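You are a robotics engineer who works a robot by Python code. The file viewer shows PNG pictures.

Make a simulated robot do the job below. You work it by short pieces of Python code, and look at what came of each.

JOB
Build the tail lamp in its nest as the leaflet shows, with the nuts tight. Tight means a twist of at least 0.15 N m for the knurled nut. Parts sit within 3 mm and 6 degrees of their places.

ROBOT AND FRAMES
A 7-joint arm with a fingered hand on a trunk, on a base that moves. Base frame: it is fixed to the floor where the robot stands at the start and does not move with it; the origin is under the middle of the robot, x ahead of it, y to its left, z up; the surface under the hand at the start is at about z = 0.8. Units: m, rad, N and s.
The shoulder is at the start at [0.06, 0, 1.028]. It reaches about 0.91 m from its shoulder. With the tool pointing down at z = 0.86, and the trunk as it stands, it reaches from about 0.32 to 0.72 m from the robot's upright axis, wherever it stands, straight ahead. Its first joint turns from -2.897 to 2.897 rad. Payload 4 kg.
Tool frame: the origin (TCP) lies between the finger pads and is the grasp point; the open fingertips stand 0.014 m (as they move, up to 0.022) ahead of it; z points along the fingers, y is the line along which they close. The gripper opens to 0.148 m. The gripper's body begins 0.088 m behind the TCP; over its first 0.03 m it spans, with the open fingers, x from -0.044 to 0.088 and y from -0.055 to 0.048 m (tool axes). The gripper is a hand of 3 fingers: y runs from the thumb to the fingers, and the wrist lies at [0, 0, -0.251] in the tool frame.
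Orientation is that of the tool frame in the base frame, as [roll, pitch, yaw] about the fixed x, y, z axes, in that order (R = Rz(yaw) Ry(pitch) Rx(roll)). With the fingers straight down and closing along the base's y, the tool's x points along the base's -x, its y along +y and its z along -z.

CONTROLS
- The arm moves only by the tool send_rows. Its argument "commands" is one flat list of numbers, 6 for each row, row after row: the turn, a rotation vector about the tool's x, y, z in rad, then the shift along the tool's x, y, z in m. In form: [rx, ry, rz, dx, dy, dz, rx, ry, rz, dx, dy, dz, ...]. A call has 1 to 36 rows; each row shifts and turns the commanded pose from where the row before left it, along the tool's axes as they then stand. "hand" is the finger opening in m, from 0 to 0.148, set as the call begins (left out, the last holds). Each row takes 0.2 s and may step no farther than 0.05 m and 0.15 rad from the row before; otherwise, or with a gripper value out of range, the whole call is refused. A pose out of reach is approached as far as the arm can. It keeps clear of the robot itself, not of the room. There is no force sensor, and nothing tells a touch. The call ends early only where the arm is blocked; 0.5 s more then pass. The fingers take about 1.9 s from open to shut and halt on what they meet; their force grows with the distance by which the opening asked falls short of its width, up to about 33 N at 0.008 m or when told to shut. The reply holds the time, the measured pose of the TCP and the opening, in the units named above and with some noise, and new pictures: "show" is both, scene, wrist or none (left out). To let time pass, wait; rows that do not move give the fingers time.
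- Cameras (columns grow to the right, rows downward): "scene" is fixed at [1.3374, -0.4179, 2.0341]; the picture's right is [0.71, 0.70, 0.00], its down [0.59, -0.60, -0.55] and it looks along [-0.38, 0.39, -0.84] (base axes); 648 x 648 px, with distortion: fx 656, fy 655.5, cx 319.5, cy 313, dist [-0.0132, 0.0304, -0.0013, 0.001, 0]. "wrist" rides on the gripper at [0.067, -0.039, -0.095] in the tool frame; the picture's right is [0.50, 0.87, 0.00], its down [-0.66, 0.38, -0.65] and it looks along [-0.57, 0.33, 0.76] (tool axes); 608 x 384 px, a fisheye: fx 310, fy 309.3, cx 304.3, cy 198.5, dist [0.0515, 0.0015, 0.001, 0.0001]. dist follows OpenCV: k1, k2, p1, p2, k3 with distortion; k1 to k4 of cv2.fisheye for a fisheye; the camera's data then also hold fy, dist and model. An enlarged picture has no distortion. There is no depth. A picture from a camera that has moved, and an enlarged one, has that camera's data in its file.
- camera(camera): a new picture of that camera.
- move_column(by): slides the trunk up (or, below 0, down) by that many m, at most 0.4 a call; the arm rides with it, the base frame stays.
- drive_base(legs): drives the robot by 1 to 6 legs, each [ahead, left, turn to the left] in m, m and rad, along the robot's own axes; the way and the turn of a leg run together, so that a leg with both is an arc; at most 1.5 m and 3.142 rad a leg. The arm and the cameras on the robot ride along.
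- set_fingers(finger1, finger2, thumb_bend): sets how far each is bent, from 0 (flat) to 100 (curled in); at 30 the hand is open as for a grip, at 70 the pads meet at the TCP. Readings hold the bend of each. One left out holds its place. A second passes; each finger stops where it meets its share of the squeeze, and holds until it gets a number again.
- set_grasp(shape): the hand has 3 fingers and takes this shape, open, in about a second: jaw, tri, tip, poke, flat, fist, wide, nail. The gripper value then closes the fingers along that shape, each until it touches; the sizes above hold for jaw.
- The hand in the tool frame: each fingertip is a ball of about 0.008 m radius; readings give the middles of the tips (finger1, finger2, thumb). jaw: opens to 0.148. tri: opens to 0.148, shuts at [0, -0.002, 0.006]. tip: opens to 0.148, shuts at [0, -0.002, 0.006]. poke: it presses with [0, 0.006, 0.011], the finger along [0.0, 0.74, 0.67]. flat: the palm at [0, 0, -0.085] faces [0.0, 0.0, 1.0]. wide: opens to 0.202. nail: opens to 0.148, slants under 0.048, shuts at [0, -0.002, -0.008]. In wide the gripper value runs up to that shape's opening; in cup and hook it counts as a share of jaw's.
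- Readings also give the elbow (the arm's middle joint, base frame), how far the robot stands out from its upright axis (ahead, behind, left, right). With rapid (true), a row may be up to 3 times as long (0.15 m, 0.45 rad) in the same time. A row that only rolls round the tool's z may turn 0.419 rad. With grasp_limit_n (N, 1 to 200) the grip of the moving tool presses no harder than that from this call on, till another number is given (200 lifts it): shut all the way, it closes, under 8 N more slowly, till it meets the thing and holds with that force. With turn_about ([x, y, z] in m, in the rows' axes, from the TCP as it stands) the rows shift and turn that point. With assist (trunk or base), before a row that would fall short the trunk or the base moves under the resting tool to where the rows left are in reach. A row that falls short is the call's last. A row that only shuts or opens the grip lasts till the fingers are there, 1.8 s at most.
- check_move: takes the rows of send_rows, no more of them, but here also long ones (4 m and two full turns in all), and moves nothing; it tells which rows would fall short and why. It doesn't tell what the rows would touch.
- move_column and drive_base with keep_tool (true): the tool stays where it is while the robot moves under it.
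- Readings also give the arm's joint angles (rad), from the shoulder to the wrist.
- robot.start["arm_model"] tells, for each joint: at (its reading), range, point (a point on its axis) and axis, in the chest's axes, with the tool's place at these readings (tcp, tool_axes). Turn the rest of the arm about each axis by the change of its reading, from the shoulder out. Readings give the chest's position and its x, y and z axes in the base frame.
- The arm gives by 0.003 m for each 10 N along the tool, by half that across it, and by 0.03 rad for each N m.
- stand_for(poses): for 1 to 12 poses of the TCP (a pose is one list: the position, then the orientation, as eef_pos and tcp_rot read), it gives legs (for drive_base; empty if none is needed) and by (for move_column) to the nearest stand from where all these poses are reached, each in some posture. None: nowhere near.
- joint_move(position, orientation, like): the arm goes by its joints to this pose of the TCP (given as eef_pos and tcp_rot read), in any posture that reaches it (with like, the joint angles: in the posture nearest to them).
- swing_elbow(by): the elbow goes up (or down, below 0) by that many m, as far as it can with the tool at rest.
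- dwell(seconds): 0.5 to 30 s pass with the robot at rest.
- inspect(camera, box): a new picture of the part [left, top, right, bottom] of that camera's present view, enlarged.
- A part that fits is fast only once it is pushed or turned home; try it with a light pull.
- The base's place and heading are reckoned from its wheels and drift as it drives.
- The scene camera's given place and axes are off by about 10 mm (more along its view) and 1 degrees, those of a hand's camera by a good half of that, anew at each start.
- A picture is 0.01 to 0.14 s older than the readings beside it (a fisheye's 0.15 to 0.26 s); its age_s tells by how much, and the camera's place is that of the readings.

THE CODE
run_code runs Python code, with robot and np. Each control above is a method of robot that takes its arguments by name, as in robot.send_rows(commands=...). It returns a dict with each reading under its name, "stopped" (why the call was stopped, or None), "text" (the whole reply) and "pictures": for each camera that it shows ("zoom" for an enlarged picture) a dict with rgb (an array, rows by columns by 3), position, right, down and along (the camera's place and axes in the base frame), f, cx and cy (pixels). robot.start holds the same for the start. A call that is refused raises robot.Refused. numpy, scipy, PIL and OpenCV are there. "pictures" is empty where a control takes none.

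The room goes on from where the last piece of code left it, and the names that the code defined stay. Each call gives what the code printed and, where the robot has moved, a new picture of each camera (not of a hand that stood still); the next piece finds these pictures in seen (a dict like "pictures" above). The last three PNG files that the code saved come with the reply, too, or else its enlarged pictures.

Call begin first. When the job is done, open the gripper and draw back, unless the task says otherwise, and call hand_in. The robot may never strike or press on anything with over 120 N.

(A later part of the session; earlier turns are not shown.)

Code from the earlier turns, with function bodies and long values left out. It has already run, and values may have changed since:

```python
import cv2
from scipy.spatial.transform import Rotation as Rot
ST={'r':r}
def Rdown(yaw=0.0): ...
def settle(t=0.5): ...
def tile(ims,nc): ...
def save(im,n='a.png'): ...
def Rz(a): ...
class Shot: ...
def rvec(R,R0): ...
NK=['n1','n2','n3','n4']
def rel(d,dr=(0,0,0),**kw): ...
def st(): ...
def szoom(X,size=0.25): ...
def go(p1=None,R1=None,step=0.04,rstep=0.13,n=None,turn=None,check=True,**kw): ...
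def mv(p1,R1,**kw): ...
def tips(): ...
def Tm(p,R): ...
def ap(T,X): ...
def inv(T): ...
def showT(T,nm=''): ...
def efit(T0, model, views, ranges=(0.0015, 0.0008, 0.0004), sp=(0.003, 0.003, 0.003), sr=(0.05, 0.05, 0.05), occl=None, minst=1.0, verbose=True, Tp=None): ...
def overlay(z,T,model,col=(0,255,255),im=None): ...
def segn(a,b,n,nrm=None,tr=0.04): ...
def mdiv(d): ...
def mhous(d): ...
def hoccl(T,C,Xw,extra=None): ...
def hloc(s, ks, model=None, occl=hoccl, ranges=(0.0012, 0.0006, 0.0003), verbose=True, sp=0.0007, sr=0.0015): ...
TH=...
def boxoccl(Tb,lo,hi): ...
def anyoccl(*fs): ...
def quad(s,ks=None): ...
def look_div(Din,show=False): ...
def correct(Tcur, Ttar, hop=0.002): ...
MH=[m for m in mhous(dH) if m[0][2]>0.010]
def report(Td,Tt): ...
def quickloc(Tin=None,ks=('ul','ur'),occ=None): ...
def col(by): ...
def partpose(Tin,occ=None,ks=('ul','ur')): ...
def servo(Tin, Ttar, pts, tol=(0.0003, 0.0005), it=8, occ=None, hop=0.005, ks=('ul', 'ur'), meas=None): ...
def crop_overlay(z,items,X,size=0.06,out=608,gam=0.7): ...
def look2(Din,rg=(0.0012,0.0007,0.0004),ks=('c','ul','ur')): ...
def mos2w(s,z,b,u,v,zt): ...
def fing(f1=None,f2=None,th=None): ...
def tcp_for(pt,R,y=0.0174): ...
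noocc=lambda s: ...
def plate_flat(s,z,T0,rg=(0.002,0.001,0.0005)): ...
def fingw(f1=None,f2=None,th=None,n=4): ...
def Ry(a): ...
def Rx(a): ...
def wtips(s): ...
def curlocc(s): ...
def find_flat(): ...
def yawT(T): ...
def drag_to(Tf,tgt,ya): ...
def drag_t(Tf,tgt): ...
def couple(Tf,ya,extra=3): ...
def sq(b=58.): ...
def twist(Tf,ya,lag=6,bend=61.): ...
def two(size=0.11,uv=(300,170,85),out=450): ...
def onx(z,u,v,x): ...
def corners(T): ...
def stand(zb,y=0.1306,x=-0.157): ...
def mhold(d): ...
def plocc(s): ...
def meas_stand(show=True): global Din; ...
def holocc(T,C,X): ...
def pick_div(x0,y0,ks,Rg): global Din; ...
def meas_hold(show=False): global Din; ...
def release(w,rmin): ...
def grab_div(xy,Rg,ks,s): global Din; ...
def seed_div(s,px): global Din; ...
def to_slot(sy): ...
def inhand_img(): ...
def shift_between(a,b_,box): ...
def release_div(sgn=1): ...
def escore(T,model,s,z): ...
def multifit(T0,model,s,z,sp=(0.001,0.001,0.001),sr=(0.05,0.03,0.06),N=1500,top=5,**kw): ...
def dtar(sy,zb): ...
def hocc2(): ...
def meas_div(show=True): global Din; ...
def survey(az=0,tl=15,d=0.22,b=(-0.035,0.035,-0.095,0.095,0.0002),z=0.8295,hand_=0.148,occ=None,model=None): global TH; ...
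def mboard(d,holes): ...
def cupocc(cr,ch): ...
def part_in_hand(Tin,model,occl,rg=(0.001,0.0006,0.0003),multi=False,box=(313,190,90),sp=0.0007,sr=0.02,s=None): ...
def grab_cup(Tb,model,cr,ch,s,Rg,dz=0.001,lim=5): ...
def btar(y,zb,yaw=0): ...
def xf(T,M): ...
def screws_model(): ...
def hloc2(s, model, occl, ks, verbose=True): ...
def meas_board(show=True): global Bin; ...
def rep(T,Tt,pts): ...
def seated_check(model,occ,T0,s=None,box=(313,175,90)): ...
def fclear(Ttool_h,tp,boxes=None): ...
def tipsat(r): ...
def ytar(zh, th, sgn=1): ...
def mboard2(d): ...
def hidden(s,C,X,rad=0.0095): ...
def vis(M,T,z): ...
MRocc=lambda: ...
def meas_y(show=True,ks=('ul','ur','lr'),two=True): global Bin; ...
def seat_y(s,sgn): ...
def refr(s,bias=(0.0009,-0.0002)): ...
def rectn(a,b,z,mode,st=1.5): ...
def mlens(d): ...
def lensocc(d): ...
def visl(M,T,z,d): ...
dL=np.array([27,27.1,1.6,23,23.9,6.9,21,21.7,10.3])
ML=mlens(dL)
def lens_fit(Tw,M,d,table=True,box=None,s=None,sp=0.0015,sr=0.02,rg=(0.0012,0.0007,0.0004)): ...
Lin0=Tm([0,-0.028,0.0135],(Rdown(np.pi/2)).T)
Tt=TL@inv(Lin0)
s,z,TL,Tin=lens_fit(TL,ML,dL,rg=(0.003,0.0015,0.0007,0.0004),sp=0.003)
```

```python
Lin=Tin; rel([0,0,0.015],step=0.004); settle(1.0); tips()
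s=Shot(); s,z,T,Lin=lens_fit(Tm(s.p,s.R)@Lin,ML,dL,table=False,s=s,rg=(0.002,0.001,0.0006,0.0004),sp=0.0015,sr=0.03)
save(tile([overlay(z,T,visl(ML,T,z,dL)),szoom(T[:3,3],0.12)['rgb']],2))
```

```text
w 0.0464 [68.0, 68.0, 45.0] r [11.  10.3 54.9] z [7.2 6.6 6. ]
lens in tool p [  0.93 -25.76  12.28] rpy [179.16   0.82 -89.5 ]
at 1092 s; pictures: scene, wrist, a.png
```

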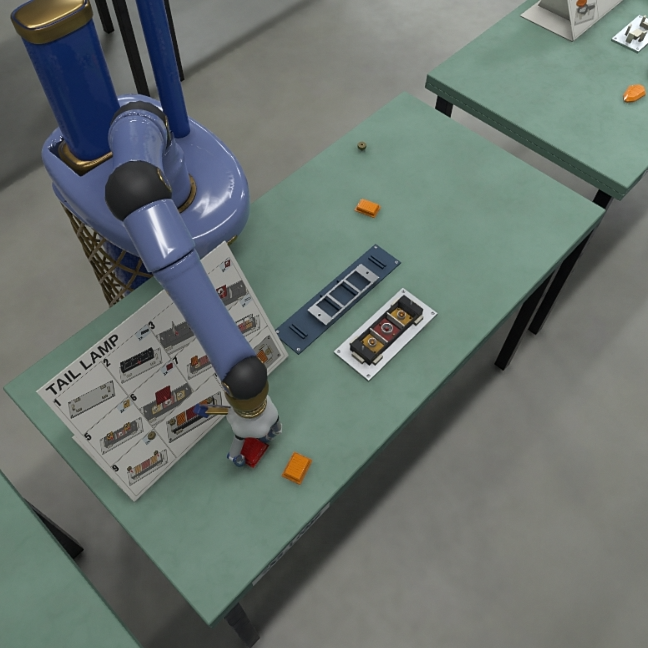

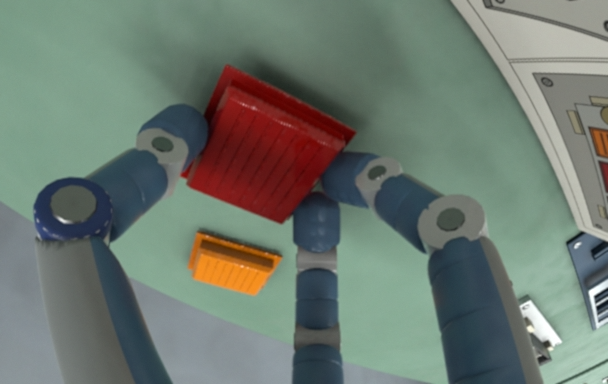

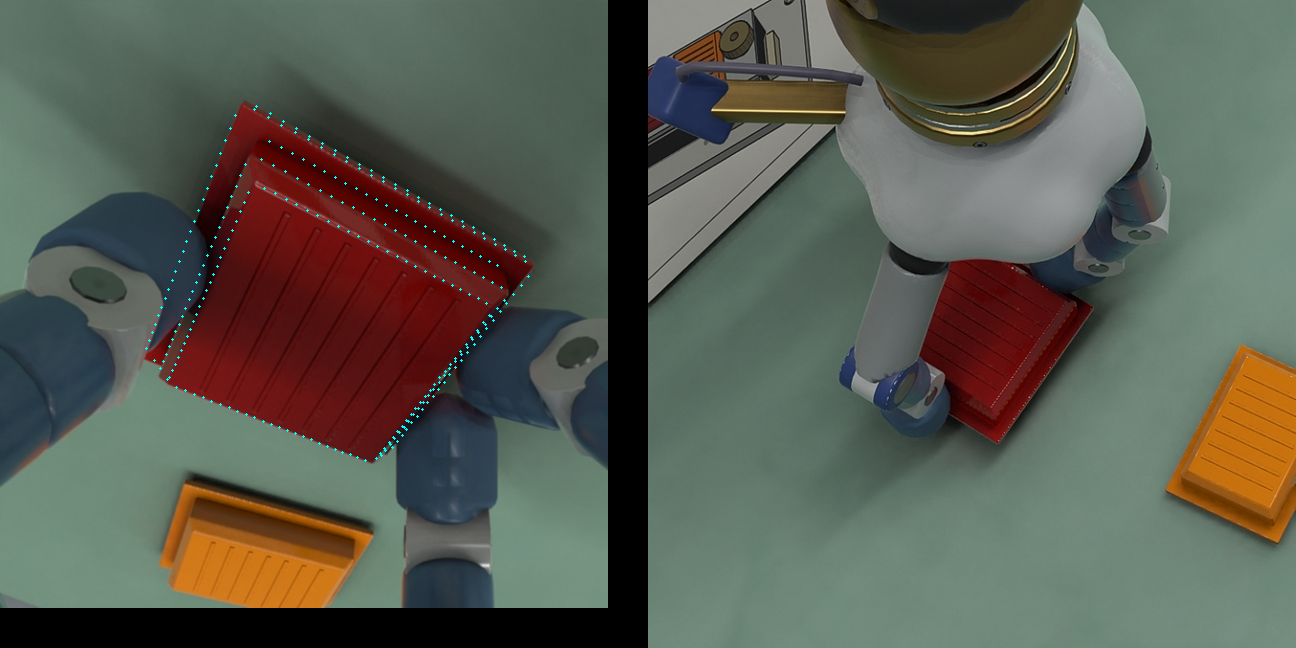

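```python
rel([0.03,0,0.08],step=0.02)
def ltar(y,dz,yaw=np.pi,x=0): return TH@Tm([x,y,0.02365+dz],Rz(yaw))
Tt=ltar(0,0.025)@inv(Lin)
mv(Tt[:3,3]+[0,0,0.04],Tt[:3,:3],step=0.03); go(Tt[:3,3],Tt[:3,:3],step=0.02); settle(); tips(); st()
s=Shot(); T=Tm(s.p,s.R)@Lin; s.zoom('b',T[:3,3]+[0,0,0.004],0.085); z=s.z['b']; s.locate(NK,search=0.003)
T=Tm(s.p,s.R)@Lin; z2=szoom(T[:3,3],0.1); z2['wr']=False
Tw=efit(T,ML,[(s,z)],ranges=(0.0009,0.0006,0.0004),sp=(0.001,)*3,sr=(0.03,)*3,occl=lensocc(dL)); showT(inv(Tm(s.p,s.R))@Tw,'   wrist only')
T=efit(T,ML,[(s,z),(s,z2)],ranges=(0.0012,0.0007,0.0004),sp=(0.001,)*3,sr=(0.03,)*3,occl=lensocc(dL)); showT(inv(Tm(s.p,s.R))@T,'in hand')
save(tile([crop_overlay(z,[(T,visl(ML,T,z,dL))],T[:3,3]+[0,0,0.004],0.08,out=700),crop_overlay(z2,[(T,visl(ML,T,z2,dL))],T[:3,3],0.09,out=700)],2))
```

```text
w 0.046 [68.0, 68.0, 45.0] r [10.1 10.3 54.1] z [6.8 6.6 5.1]
t 1098.1 p [ 24.4  -1.1 868.4] err [-1.2 -0.1 -0.4] [ 3.  2. -1.] w 0.046 q [-0.325, 0.988, -0.024, 1.304, 0.007, 0.843, 0.279] chest 1.1504
loc ['n4'] rms 0.00 corr [-0.   0.1 -0.2  0.1  0.   0. ]
efit n 224 med 0.096 sd [0.05 0.1  0.14 3.48 4.19 2.03]
   wrist only p [  0.77 -25.73  12.09] rpy [179.73   1.32 -89.15]
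efit n 418 med 0.107 sd [0.04 0.06 0.06 3.66 3.55 1.71]
in hand p [ -0.05 -25.44  13.02] rpy [179.8    0.35 -89.95]
at 1099 s; pictures: scene, wrist, a.png
```

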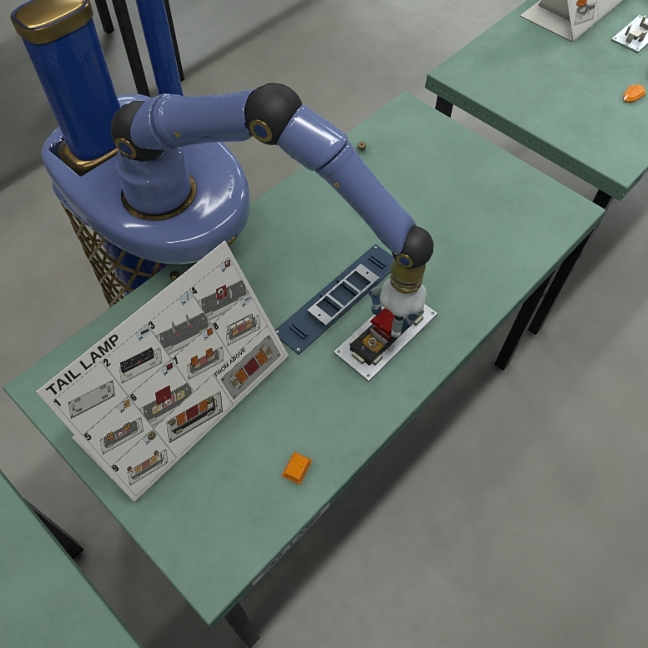

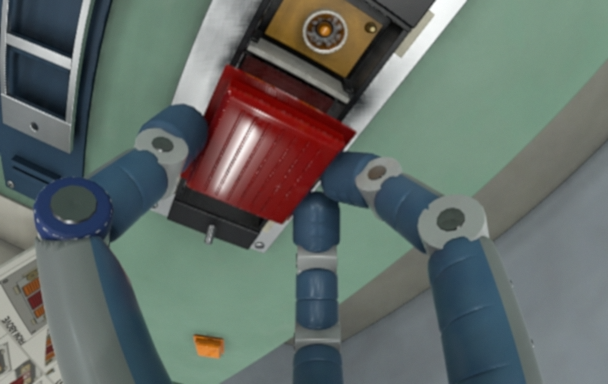

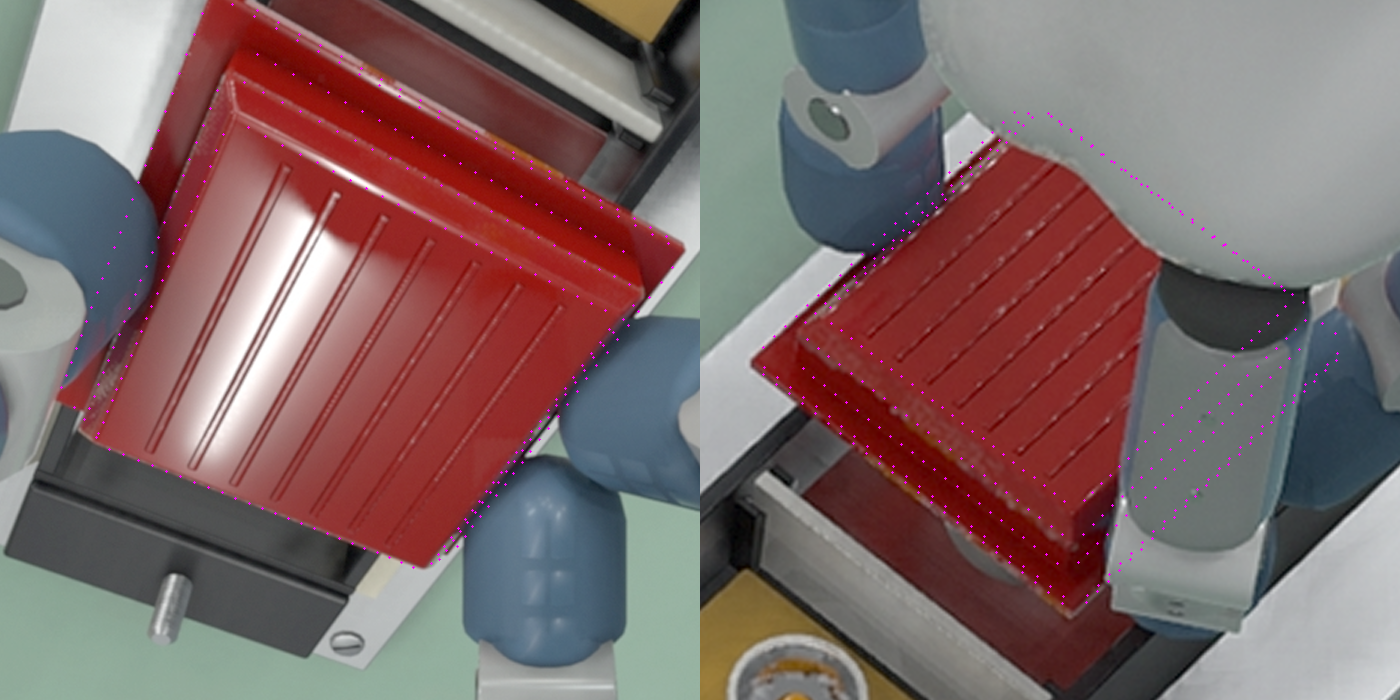

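```python
def silh(d,T,C):
    # outline points of the lens as seen from C
    a,b,t,ba,bb,h1,ta,tb,h2=d; c=ap(inv(T),C)*1e3
    M=rectn(a,b,0,-1)+rectn(a,b,-t,1)+rectn(ba,bb,h1,-1)+rectn(ta,tb,h2,-1)
    M=[m for m in M if m[2]@(c-m[0]*1e3)>=0]; out=[]
    fl=np.array([[sx*a,sy*b,z_] for sx in(-1,1) for sy in(-1,1) for z_ in (0,-t)]); bd=np.array([[sx*u,sy*v,z_] for sx in(-1,1) for sy in(-1,1) for u,v,z_ in [(ba,bb,0),(ba,bb,h1),(ta,tb,h2)]])
    pr=lambda X:(c[:2]+(X[:,:2]-c[:2])*(c[2]/(c[2]-X[:,2]))[:,None]).astype(np.float32)
    H=[cv2.convexHull(pr(x)) for x in (fl,bd)]
    for m,q in zip(M,pr(np.array([m[0] for m in M])*1e3)):
        if max(cv2.pointPolygonTest(h,(float(q[0]),float(q[1])),True) for h in H)<0.05: out.append((m[0],m[1],None))
    return out
def palmocc(s):
    def f(T,C,X):
        P=ap(Tm(s.p,s.R),np.array([[0,0,-0.11],[0,0,-0.14],[0,0,-0.18],[0,0,-0.22],[0,0,-0.26],[0.067,-0.039,-0.105],[0.05,-0.03,-0.125]])); rad=np.array([0.055,0.05,0.045,0.05,0.055,0.022,0.02])[:,None]
        if np.linalg.norm(C-s.p)<0.3: return np.zeros(len(X),bool)
        D=X-C; D/=np.linalg.norm(D,axis=1)[:,None]; t=(P-C)@D.T; return (np.linalg.norm(C+t[...,None]*D[None]-P[:,None],axis=2)<rad).any(0)
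    return f
def efit2(T,d,views,s,occl=None,**kw):
    Ms=[silh(d,T,z['position']) for q,z in views]; M=sum(Ms,[]); idx=np.concatenate([[i]*len(m) for i,m in enumerate(Ms)])
    def oc(T,C,X):
        i=int(np.argmin([np.linalg.norm(z['position']-C) for q,z in views])); o=(idx!=i)|palmocc(s)(T,C,X)
        return o|occl(T,C,X) if occl else o
    return efit(T,M,views,occl=oc,**kw),Ms
LD=dict(d=dL,more=[])
def meas_l(show=True,sp=0.0003,sr=0.008,two=True,rg=(0.0007,0.0004,0.0003)):
    global Lin
    d=LD['d']; s=Shot(); T=Tm(s.p,s.R)@Lin; s.zoom('b',T[:3,3]+[0,0,0.004],0.09); z=s.z['b']; s.zuv('u',340,55,55); s.zuv('l',225,215,55)
    hloc2(s,MH,anyoccl(hocc2(),boxoccl(T,(-d[0]-1,-d[1]-1,-5),(d[0]+1,d[1]+1,1)),boxoccl(T,(-d[3]-1,-d[4]-1,0),(d[3]+1,d[4]+1,11)),*LD['more']),['u','l','b'])
    T=Tm(s.p,s.R)@Lin; z2=szoom(T[:3,3],0.1); z2['wr']=False
    T,Ms=efit2(T,d,[(s,z),(s,z2)] if two else [(s,z)],s,occl=anyoccl(*LD['more']) if LD['more'] else None,ranges=rg,sp=(sp,)*3,sr=(sr,)*3,verbose=False); Lin=inv(Tm(s.p,s.R))@T
    showT(Lin,'Lin')
    if show: save(tile([overlay(z,TH,MH,(255,255,0),im=overlay(z,T,Ms[0])),crop_overlay(z2,[(Tm([0,0,0],np.eye(3)),[]),(T,Ms[-1]),(TH,MH)],T[:3,3],0.095)],2))
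    return s,T
Lin=inv(Tm(s.p,s.R))@T
col(-0.007); Ttar=ltar(0,0.0065); Tt=Ttar@inv(Lin); go(Tt[:3,3]+[0,0,0.004],Tt[:3,:3],step=0.006); settle()
LP=np.array([[0.025,0.025,-0.003],[-0.025,-0.025,-0.003]])
s,T=meas_l(sp=0.001,sr=0.02,rg=(0.001,0.0006,0.0004)); rep(T,Ttar,LP)
```

```text
screws [] corr [ 0.4 -0.5 -0.8] Lin p [  0.05 -25.58  13.55] rpy [-178.61    1.17  -89.62]
Traceback (most recent call last):
  File "code145", line 32, in meas_l
    if show: save(tile([overlay(z,TH,MH,(255,255,0),im=overlay(z,T,Ms[0])),crop_overlay(z2,[(Tm([0,0,0],np.eye(3)),[]),(T,Ms[-1]),(TH,MH)],T[:3,3],0.095)],2))
                                                                           ~~~~~~~~~~~~^^^^^^^^^^^^^^^^^^^^^^^^^^^^^^^^^^^^^^^^^^^^^^^^^^^^^^^^^^^^^^^^^^
  File "code49", line 8, in crop_overlay
    for (T,M),c in zip(items,[(255,0,255),(0,255,255),(255,255,0)]): im=overlay(q,T,M,c,im)
                                                                        ~~~~~~~^^^^^^^^^^^^
  File "code37", line 58, in overlay
    for u,v in proj(z,ap(T,np.array([m[0] for m in model]))):
                      ~~^^^^^^^^^^^^^^^^^^^^^^^^^^^^^^^^^^^
  File "code36", line 6, in ap
    def ap(T,X): return np.array(X)@T[:3,:3].T+T[:3,3]
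                        ~~~~~~~~~~~^~~~~~~~~~~
ValueError: matmul: Input operand 1 has a mismatch in its core dimension 0, with gufunc signature (n?,k),(k,m?)->(n?,m?) (size 3 is different from 0)
at 1101 s; pictures: scene, wrist, 2761_zoom.png, 2762_zoom.png, 2763_zoom.png
```

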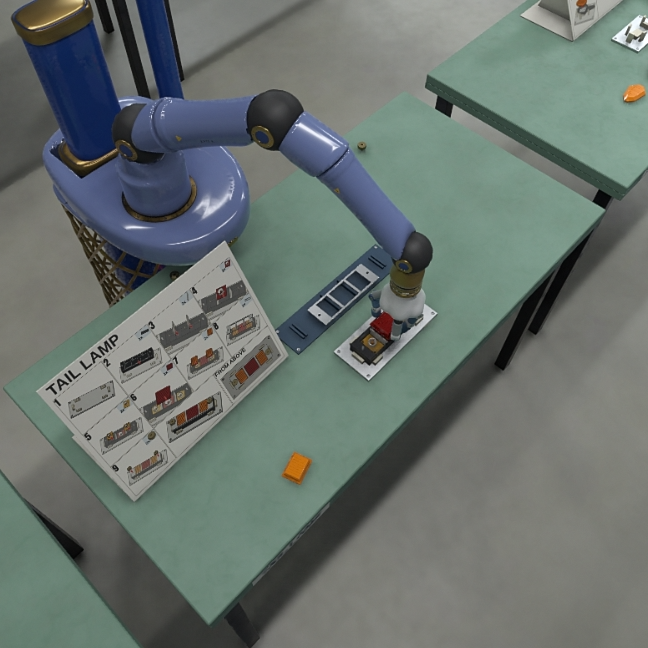

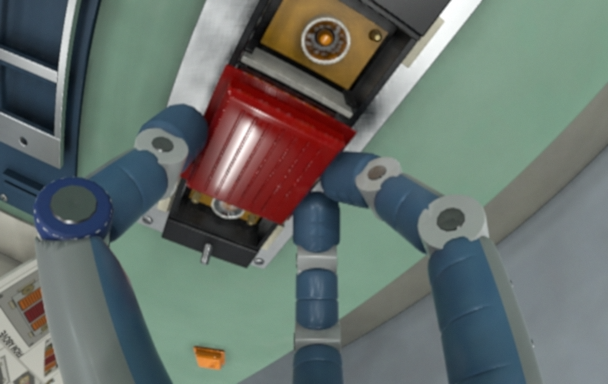

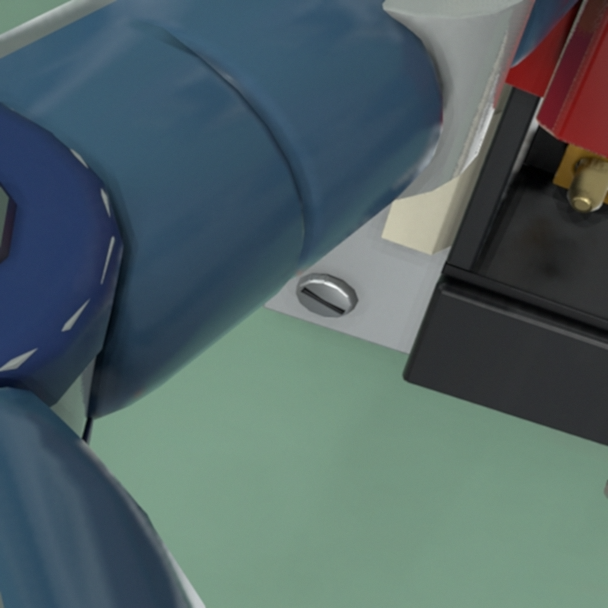

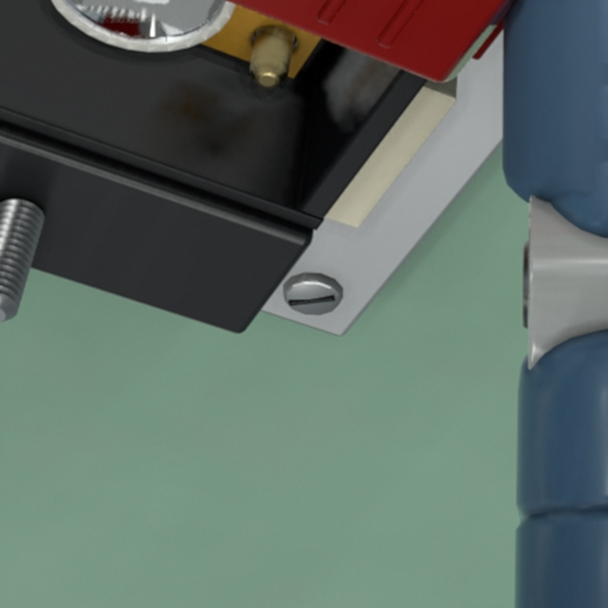

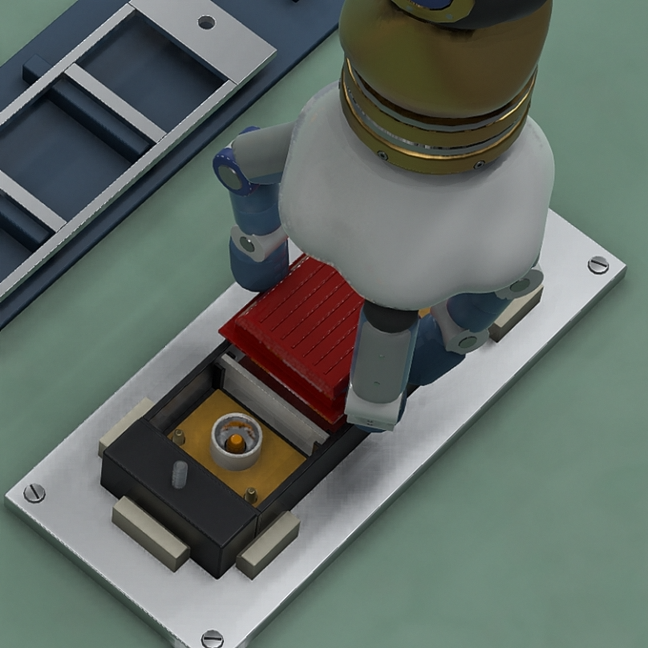

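```python
ov0=overlay
def overlay(z,T,model,col=(0,255,255),im=None):
    return ov0(z,T,model,col,im) if len(model) else (z['rgb'].copy() if im is None else im)
for i in range(2):
    s,T=meas_l(sp=0.001,sr=0.02,rg=(0.001,0.0006,0.0004)); rep(T,Ttar,LP)
save(tile([overlay(s.z[k],TH,MH,(255,255,0)) for k in 'ul'],2),'b.png')
```

```text
screws [] corr [ 0.4 -0.5 -0.8] Lin p [ -0.   -25.57  13.63] rpy [-178.23    1.12  -89.57]
[[-1.17, -0.66, 3.99], [-0.96, -0.94, 1.48]] bottom z 31.6
  screws [] corr [ 0.4 -0.6 -0.9] Lin p [  0.04 -25.58  13.62] rpy [-178.33    1.04  -89.57]
[[-1.19, -0.66, 3.91], [-0.98, -0.92, 1.55]] bottom z 31.6
at 1102 s; pictures: scene, wrist, a.png, b.png
```

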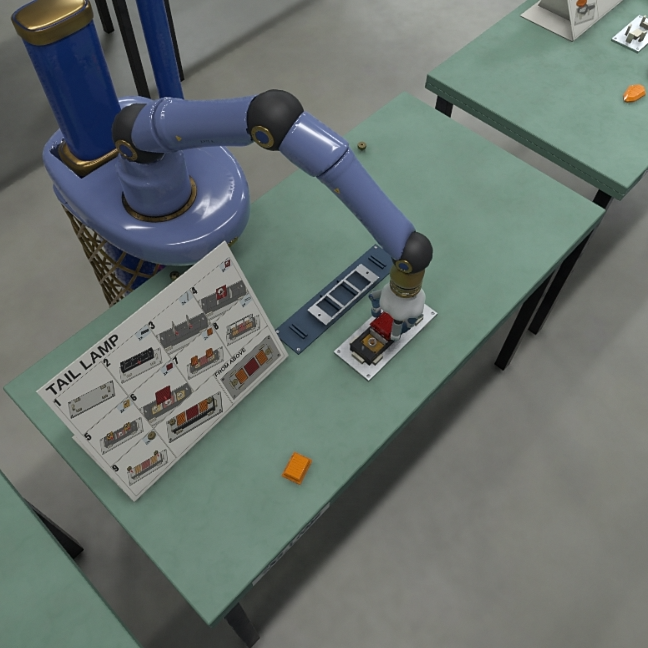

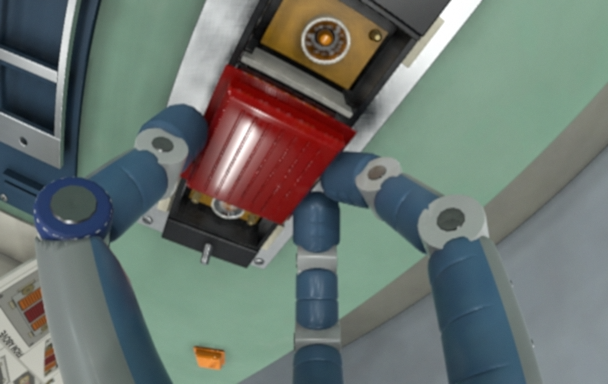

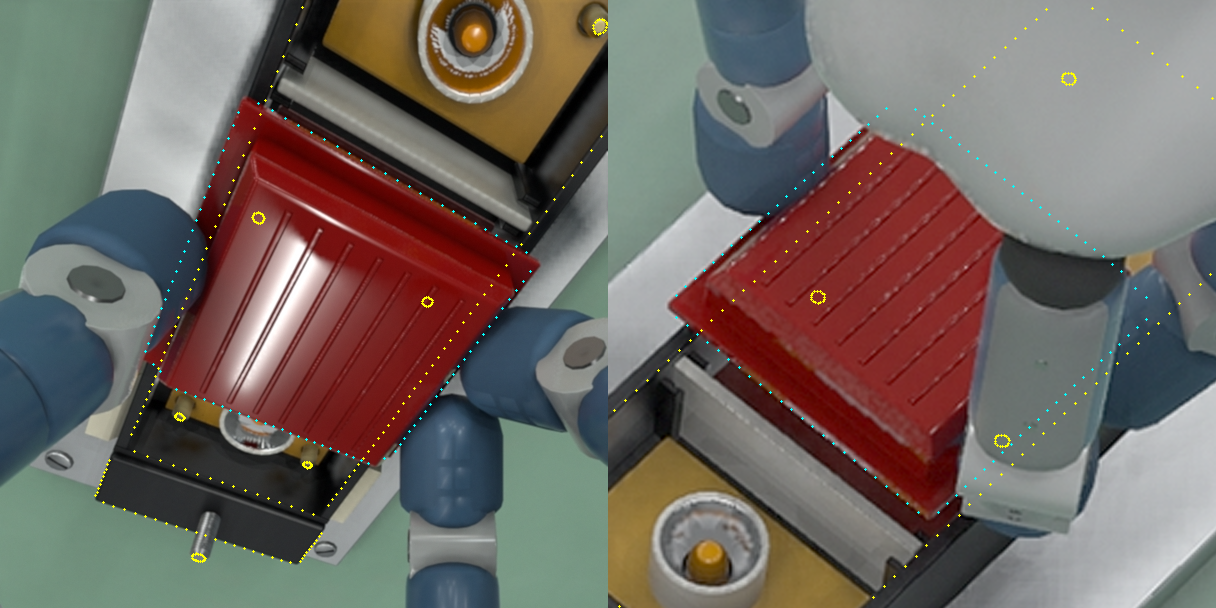

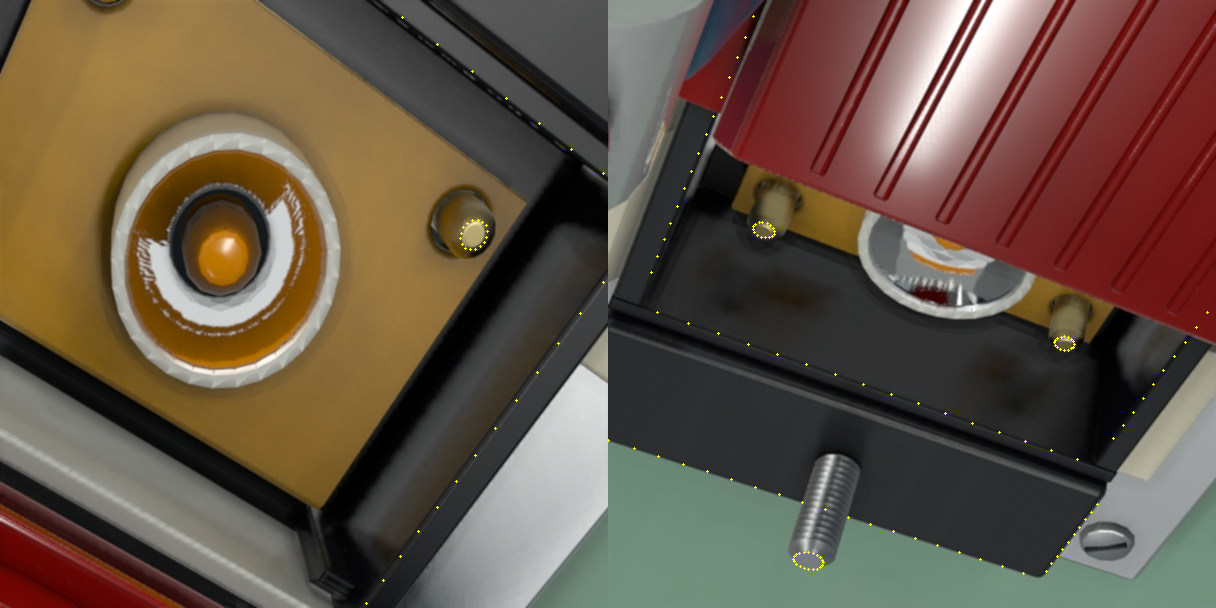

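```python
Lin=Tm([0.0002,-0.0255,0.0131],Rot.from_euler('xyz',[179.7,0.2,-89.7],degrees=True).as_matrix())
s,T=meas_l(sp=0.001,sr=0.0008,rg=(0.001,0.0006,0.0004)); rep(T,Ttar,LP)
e=(ap(T,LP)-ap(Ttar,LP)).mean(0); rel(-e,step=0.004); settle()
s,T,ok=servo(Lin,Ttar,LP,tol=(0.0003,0.0003),meas=lambda:meas_l(sp=0.0002,sr=0.0005),hop=0.004); print(ok); st()
```

```text
screws [] corr [ 0.4 -0.5 -0.9] Lin p [  0.26 -25.61  13.16] rpy [179.71   0.22 -89.68]
[[-1.12, -0.35, 3.16], [-0.97, -0.51, 3.23]] bottom z 32.0
  screws [] corr [ 0.8 -0.6 -0.6] Lin p [  0.23 -25.72  13.15] rpy [179.72   0.23 -89.68]
0 e [[-0.42, 0.43, -0.18], [-0.27, 0.29, -0.1]] [ 0.  -0.1 -0.2]
  screws [] corr [ 1.1 -0.1 -0.4] Lin p [  0.18 -25.63  13.1 ] rpy [179.72   0.24 -89.67]
1 e [[-1.03, -0.23, -0.63], [-0.89, -0.38, -0.62]] [-0.  -0.1 -0.2]
  screws [] corr [ 1.  -0.9 -0.6] Lin p [  0.17 -25.7   13.11] rpy [179.72   0.24 -89.67]
2 e [[-0.19, -0.02, 0.03], [-0.01, -0.2, 0.01]] [ 0.3  0.3 -0.2]
True
t 1107.9 p [ 24.8   0.6 851.2] err [-2.4  0.7 -0.8] [ 2.  5. -3.] w 0.046 q [-0.318, 1.018, -0.021, 1.281, 0.024, 0.843, 0.272] chest 1.1434
at 1108 s; pictures: scene, wrist, a.png
```

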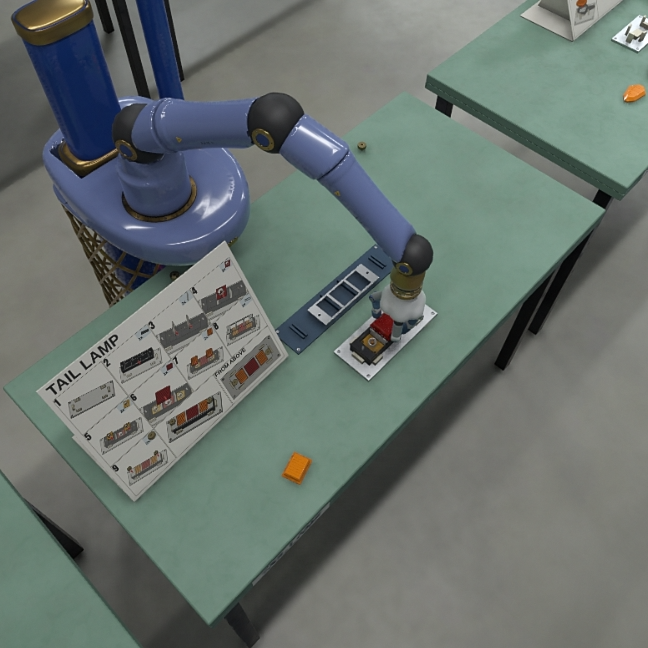

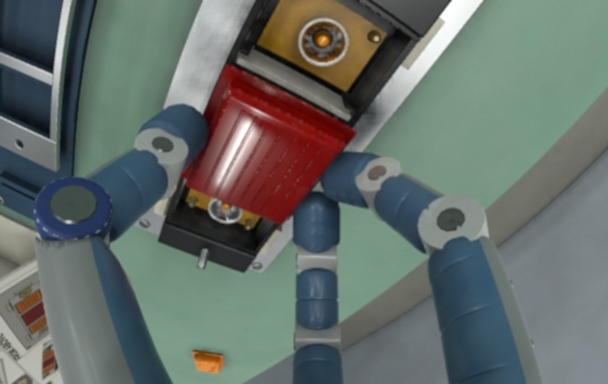

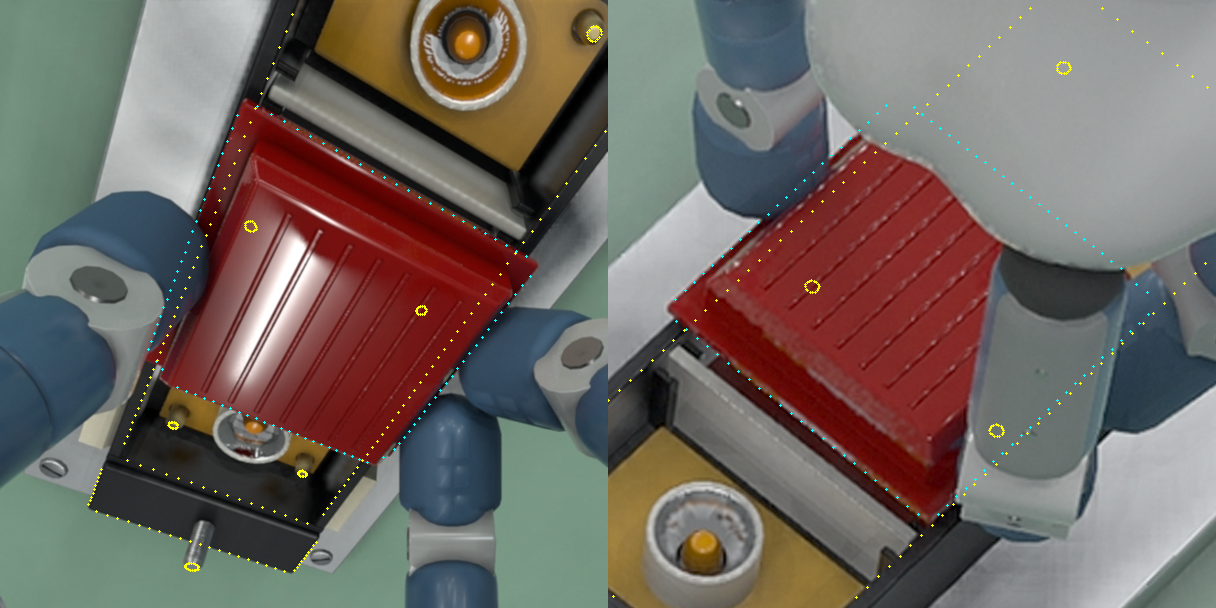

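```python
T0=ltar(0,0)
for dz in [0.003,0.002,0.0015]:
    col(-dz); s,T=meas_l(sp=0.0004,sr=0.001); rep(T,T0,LP)
st()
```

```text
screws [] corr [ 0.3 -0.3 -0. ] Lin p [  0.2  -25.69  13.11] rpy [179.74   0.26 -89.67]
[[-0.06, 0.12, 3.38], [0.1, -0.04, 3.41]] bottom z 25.7
  screws [] corr [ 1.1 -0.8 -0.7] Lin p [ -0.27 -25.77  13.56] rpy [179.74   0.28 -89.68]
[[-0.07, -0.28, 1.5], [0.08, -0.43, 1.46]] bottom z 23.8
  screws [] corr [ 0.2 -0.7 -0.1] Lin p [ -0.45 -25.86  13.75] rpy [179.75   0.29 -89.72]
[[-0.15, -0.12, 0.87], [-0.07, -0.2, 0.85]] bottom z 23.2
t 1111.2 p [ 25.6   1.1 845.7] err [-1.6  1.1  0.2] [ 2.  5. -3.] w 0.0459 q [-0.316, 1.016, -0.017, 1.279, 0.021, 0.846, 0.274] chest 1.1366
at 1111 s; pictures: scene, wrist, a.png
```

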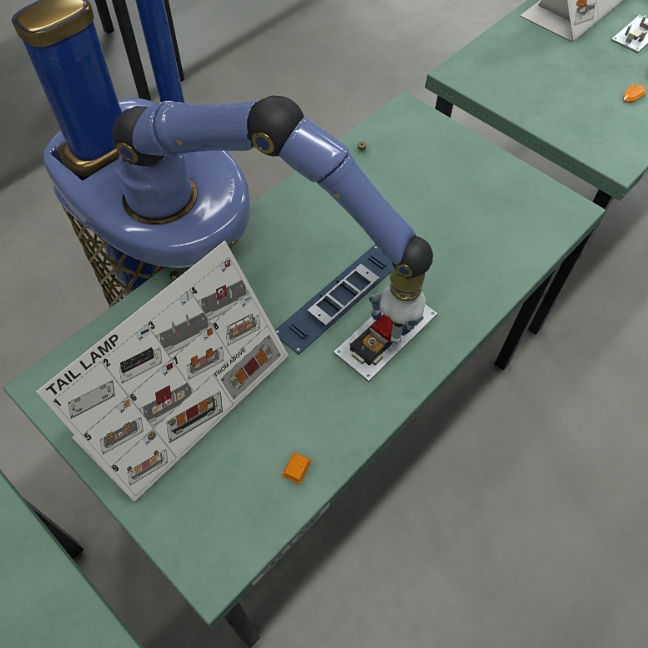

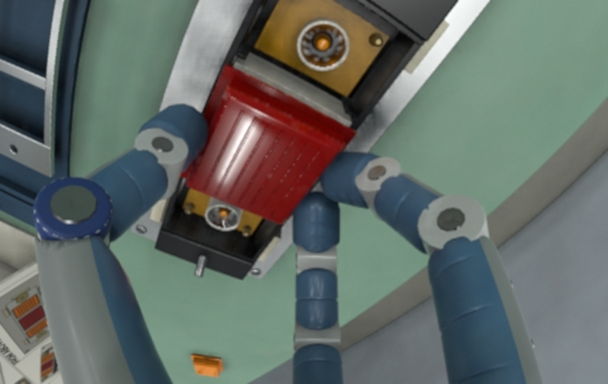

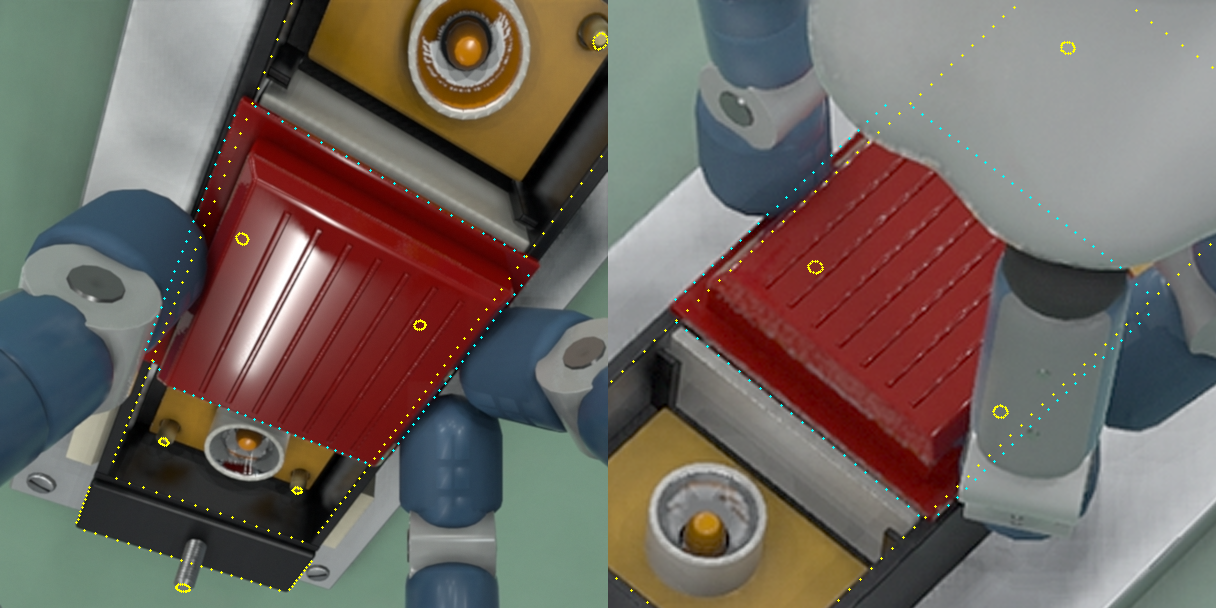

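```python
fingw(th=41); rel([0.002,0,0.0005]); tips()
rel([0,0,0.012],step=0.003); 
s=Shot(); s.zoom('b',[0,0,0.835],0.1); z2=szoom([0,0,0.83],0.2)
save(tile([overlay(s.z['b'],T0,silh(dL,T0,s.z['b']['position'])),overlay(z2,TH,MH,(255,255,0),overlay(z2,T0,silh(dL,T0,z2['position'])))],2))
```

```text
[69.0, 68.0, 43.0] [[8.1, 4.3, 6.8], [-9.1, 5.1, 6.6], [0.6, -62.8, 6.2]]
w 0.0523 [69.0, 68.0, 43.0] r [10.4 10.7 62.8] z [7.  7.  6.2]
at 1119 s; pictures: scene, wrist, a.png
```

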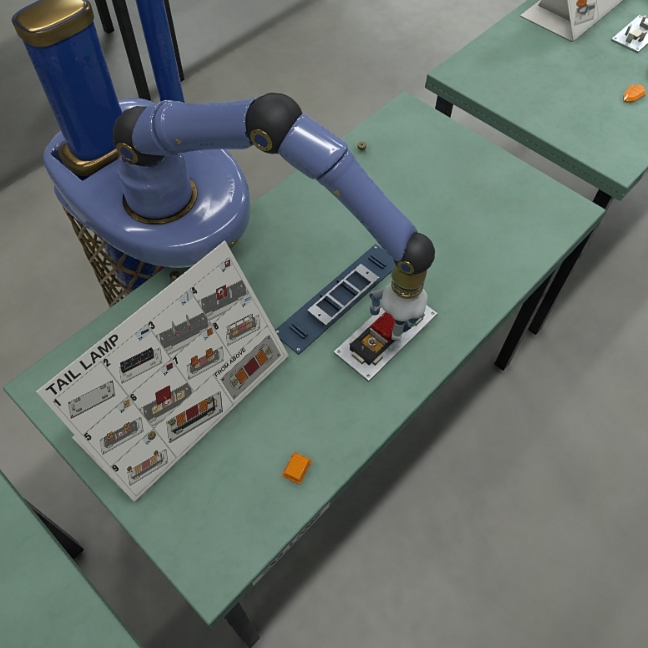

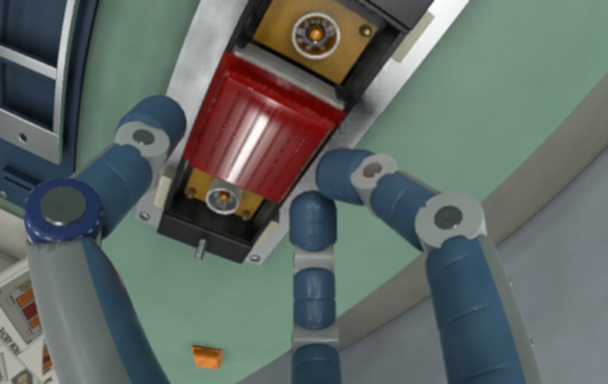

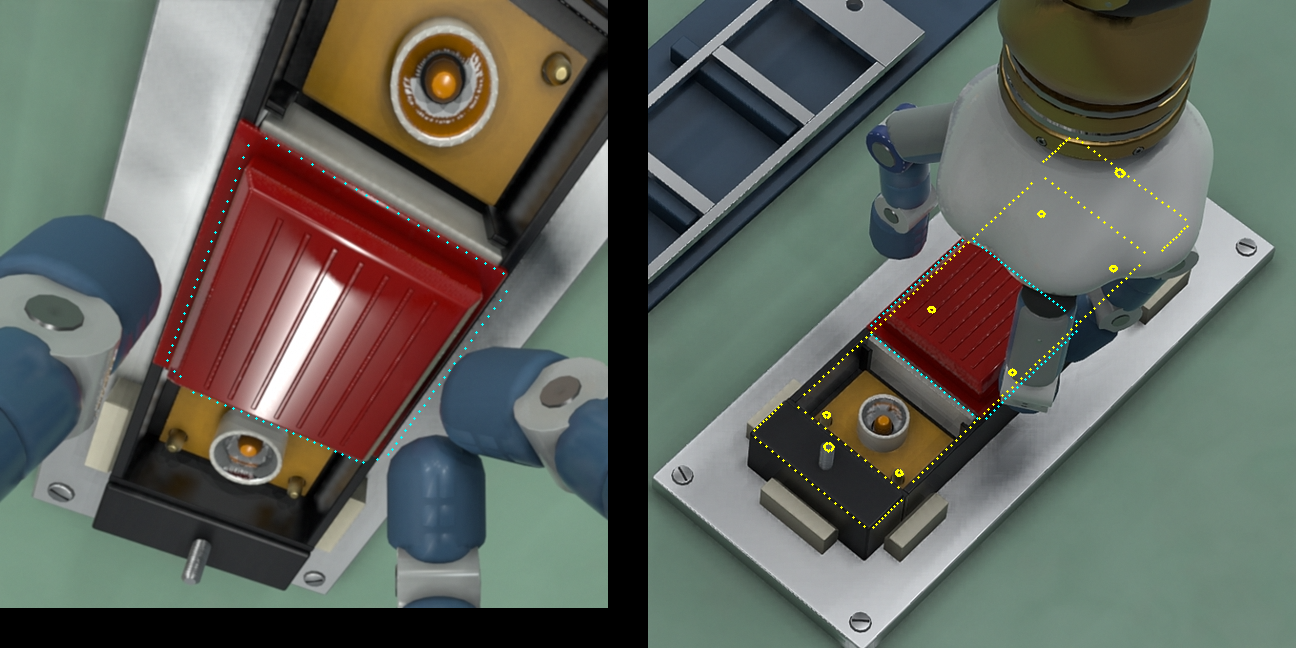

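```python
rel([0,0,0.04]); col(1.1515-ST['r']['chest position'][2])
LENS={}
def lensboxes(): return [b for k,(T,d) in LENS.items() for b in [boxoccl(T,(-d[0]-.7,-d[1]-.7,-2.5),(d[0]+.7,d[1]+.7,.7)),boxoccl(T,(-d[3]-.7,-d[4]-.7,0),(d[3]+.7,d[4]+.7,11))]]
LENS['r']=(ltar(0,0),dL)
s=survey(occ=anyoccl(hocc2(),*lensboxes()),z=0.8315)
def lens_seat(s,k):
    T0,d=LENS[k]; s.zoom('c',T0[:3,3]+[0,0,0.004],0.085); z=s.z['c']; z2=szoom(T0[:3,3],0.1); z2['wr']=False
    oth=[b for kk,(T,dd) in LENS.items() if kk!=k for b in [boxoccl(T,(-dd[3],-dd[4],0),(dd[3],dd[4],10))]]
    T=efit(T0,mlens(d),[(s,z),(s,z2)],ranges=(0.0012,0.0007,0.0004),sp=(0.001,)*3,sr=(0.03,)*3,occl=anyoccl(lensocc(d),palmocc(s),*oth),verbose=False); showT(inv(TH)@T,k+' in housing'); LENS[k]=(T,d)
    return [crop_overlay(z,[(T,visl(mlens(d),T,z,d))],T[:3,3],0.08,out=560),crop_overlay(z2,[(T,visl(mlens(d),T,z2,d))],T[:3,3],0.09,out=560)]
save(tile(lens_seat(s,'r'),2),'b.png')
```

```text
loc ['n1', 'n2', 'n3', 'n4'] rms 0.02 corr [ 1.  -1.1 -0.8 -0.4 -0.1 -0.7]
efit n 267 med 0.031 sd [0.02 0.02 0.02 0.2  0.2  0.37]
housing p [ -0.48  -0.48 807.49] rpy [-0.    0.    0.03]
r in housing p [-0.04  0.33 24.43] rpy [ -1.13   0.11 179.89]
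at 1124 s; pictures: scene, wrist, a.png, b.png
```

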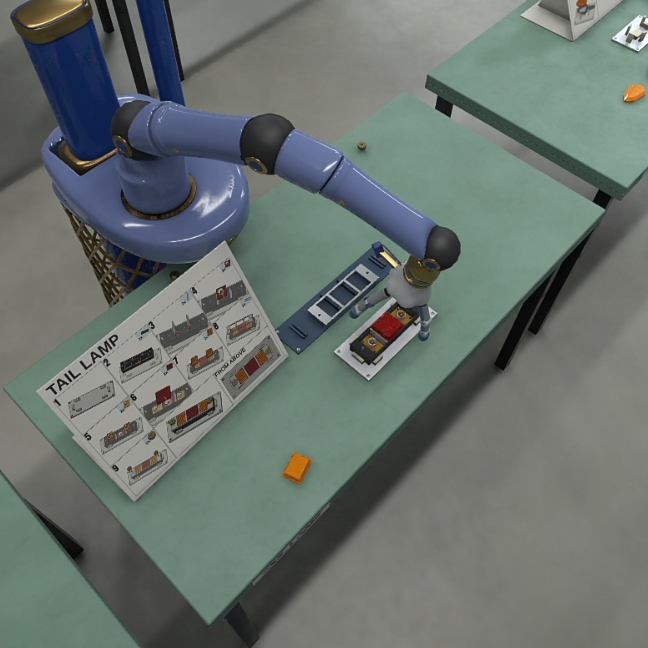

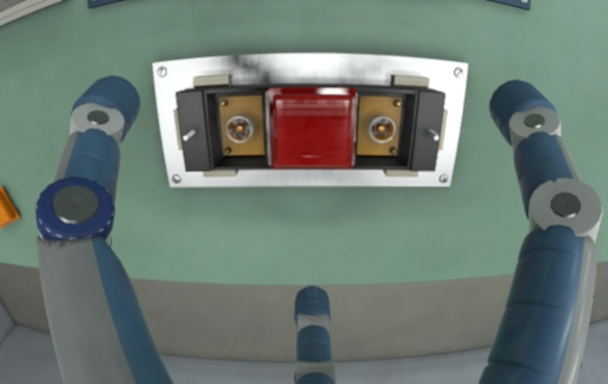

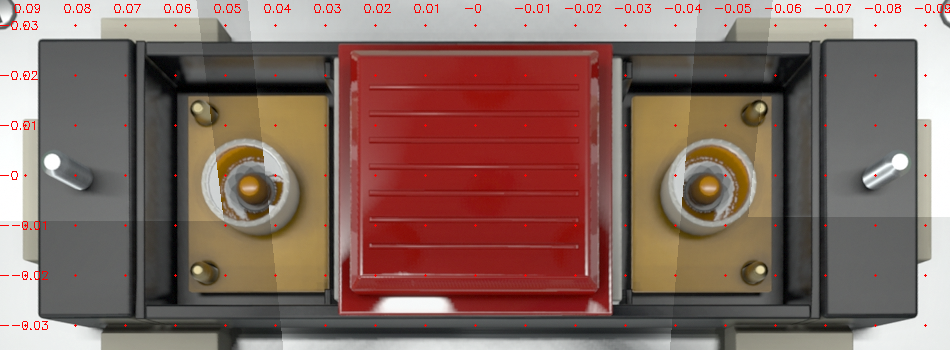

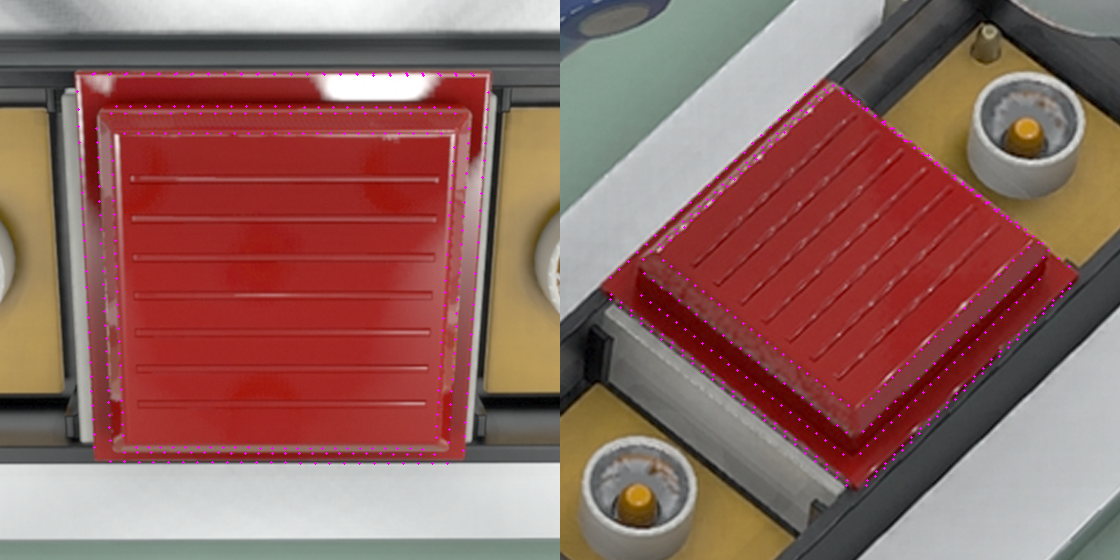

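```python
mv(np.array([-0.17,0.03,0.90]),Rdown(np.radians(-10))); go(np.array([-0.2,0.04,0.85]),Rdown(np.radians(-10))); settle()
s=Shot(); s.zoom('c',[-0.027,0,0.83],0.09); save(tile([s.z['c']['rgb']],1))
```

```text
at 1127 s; pictures: scene, wrist, a.png
```

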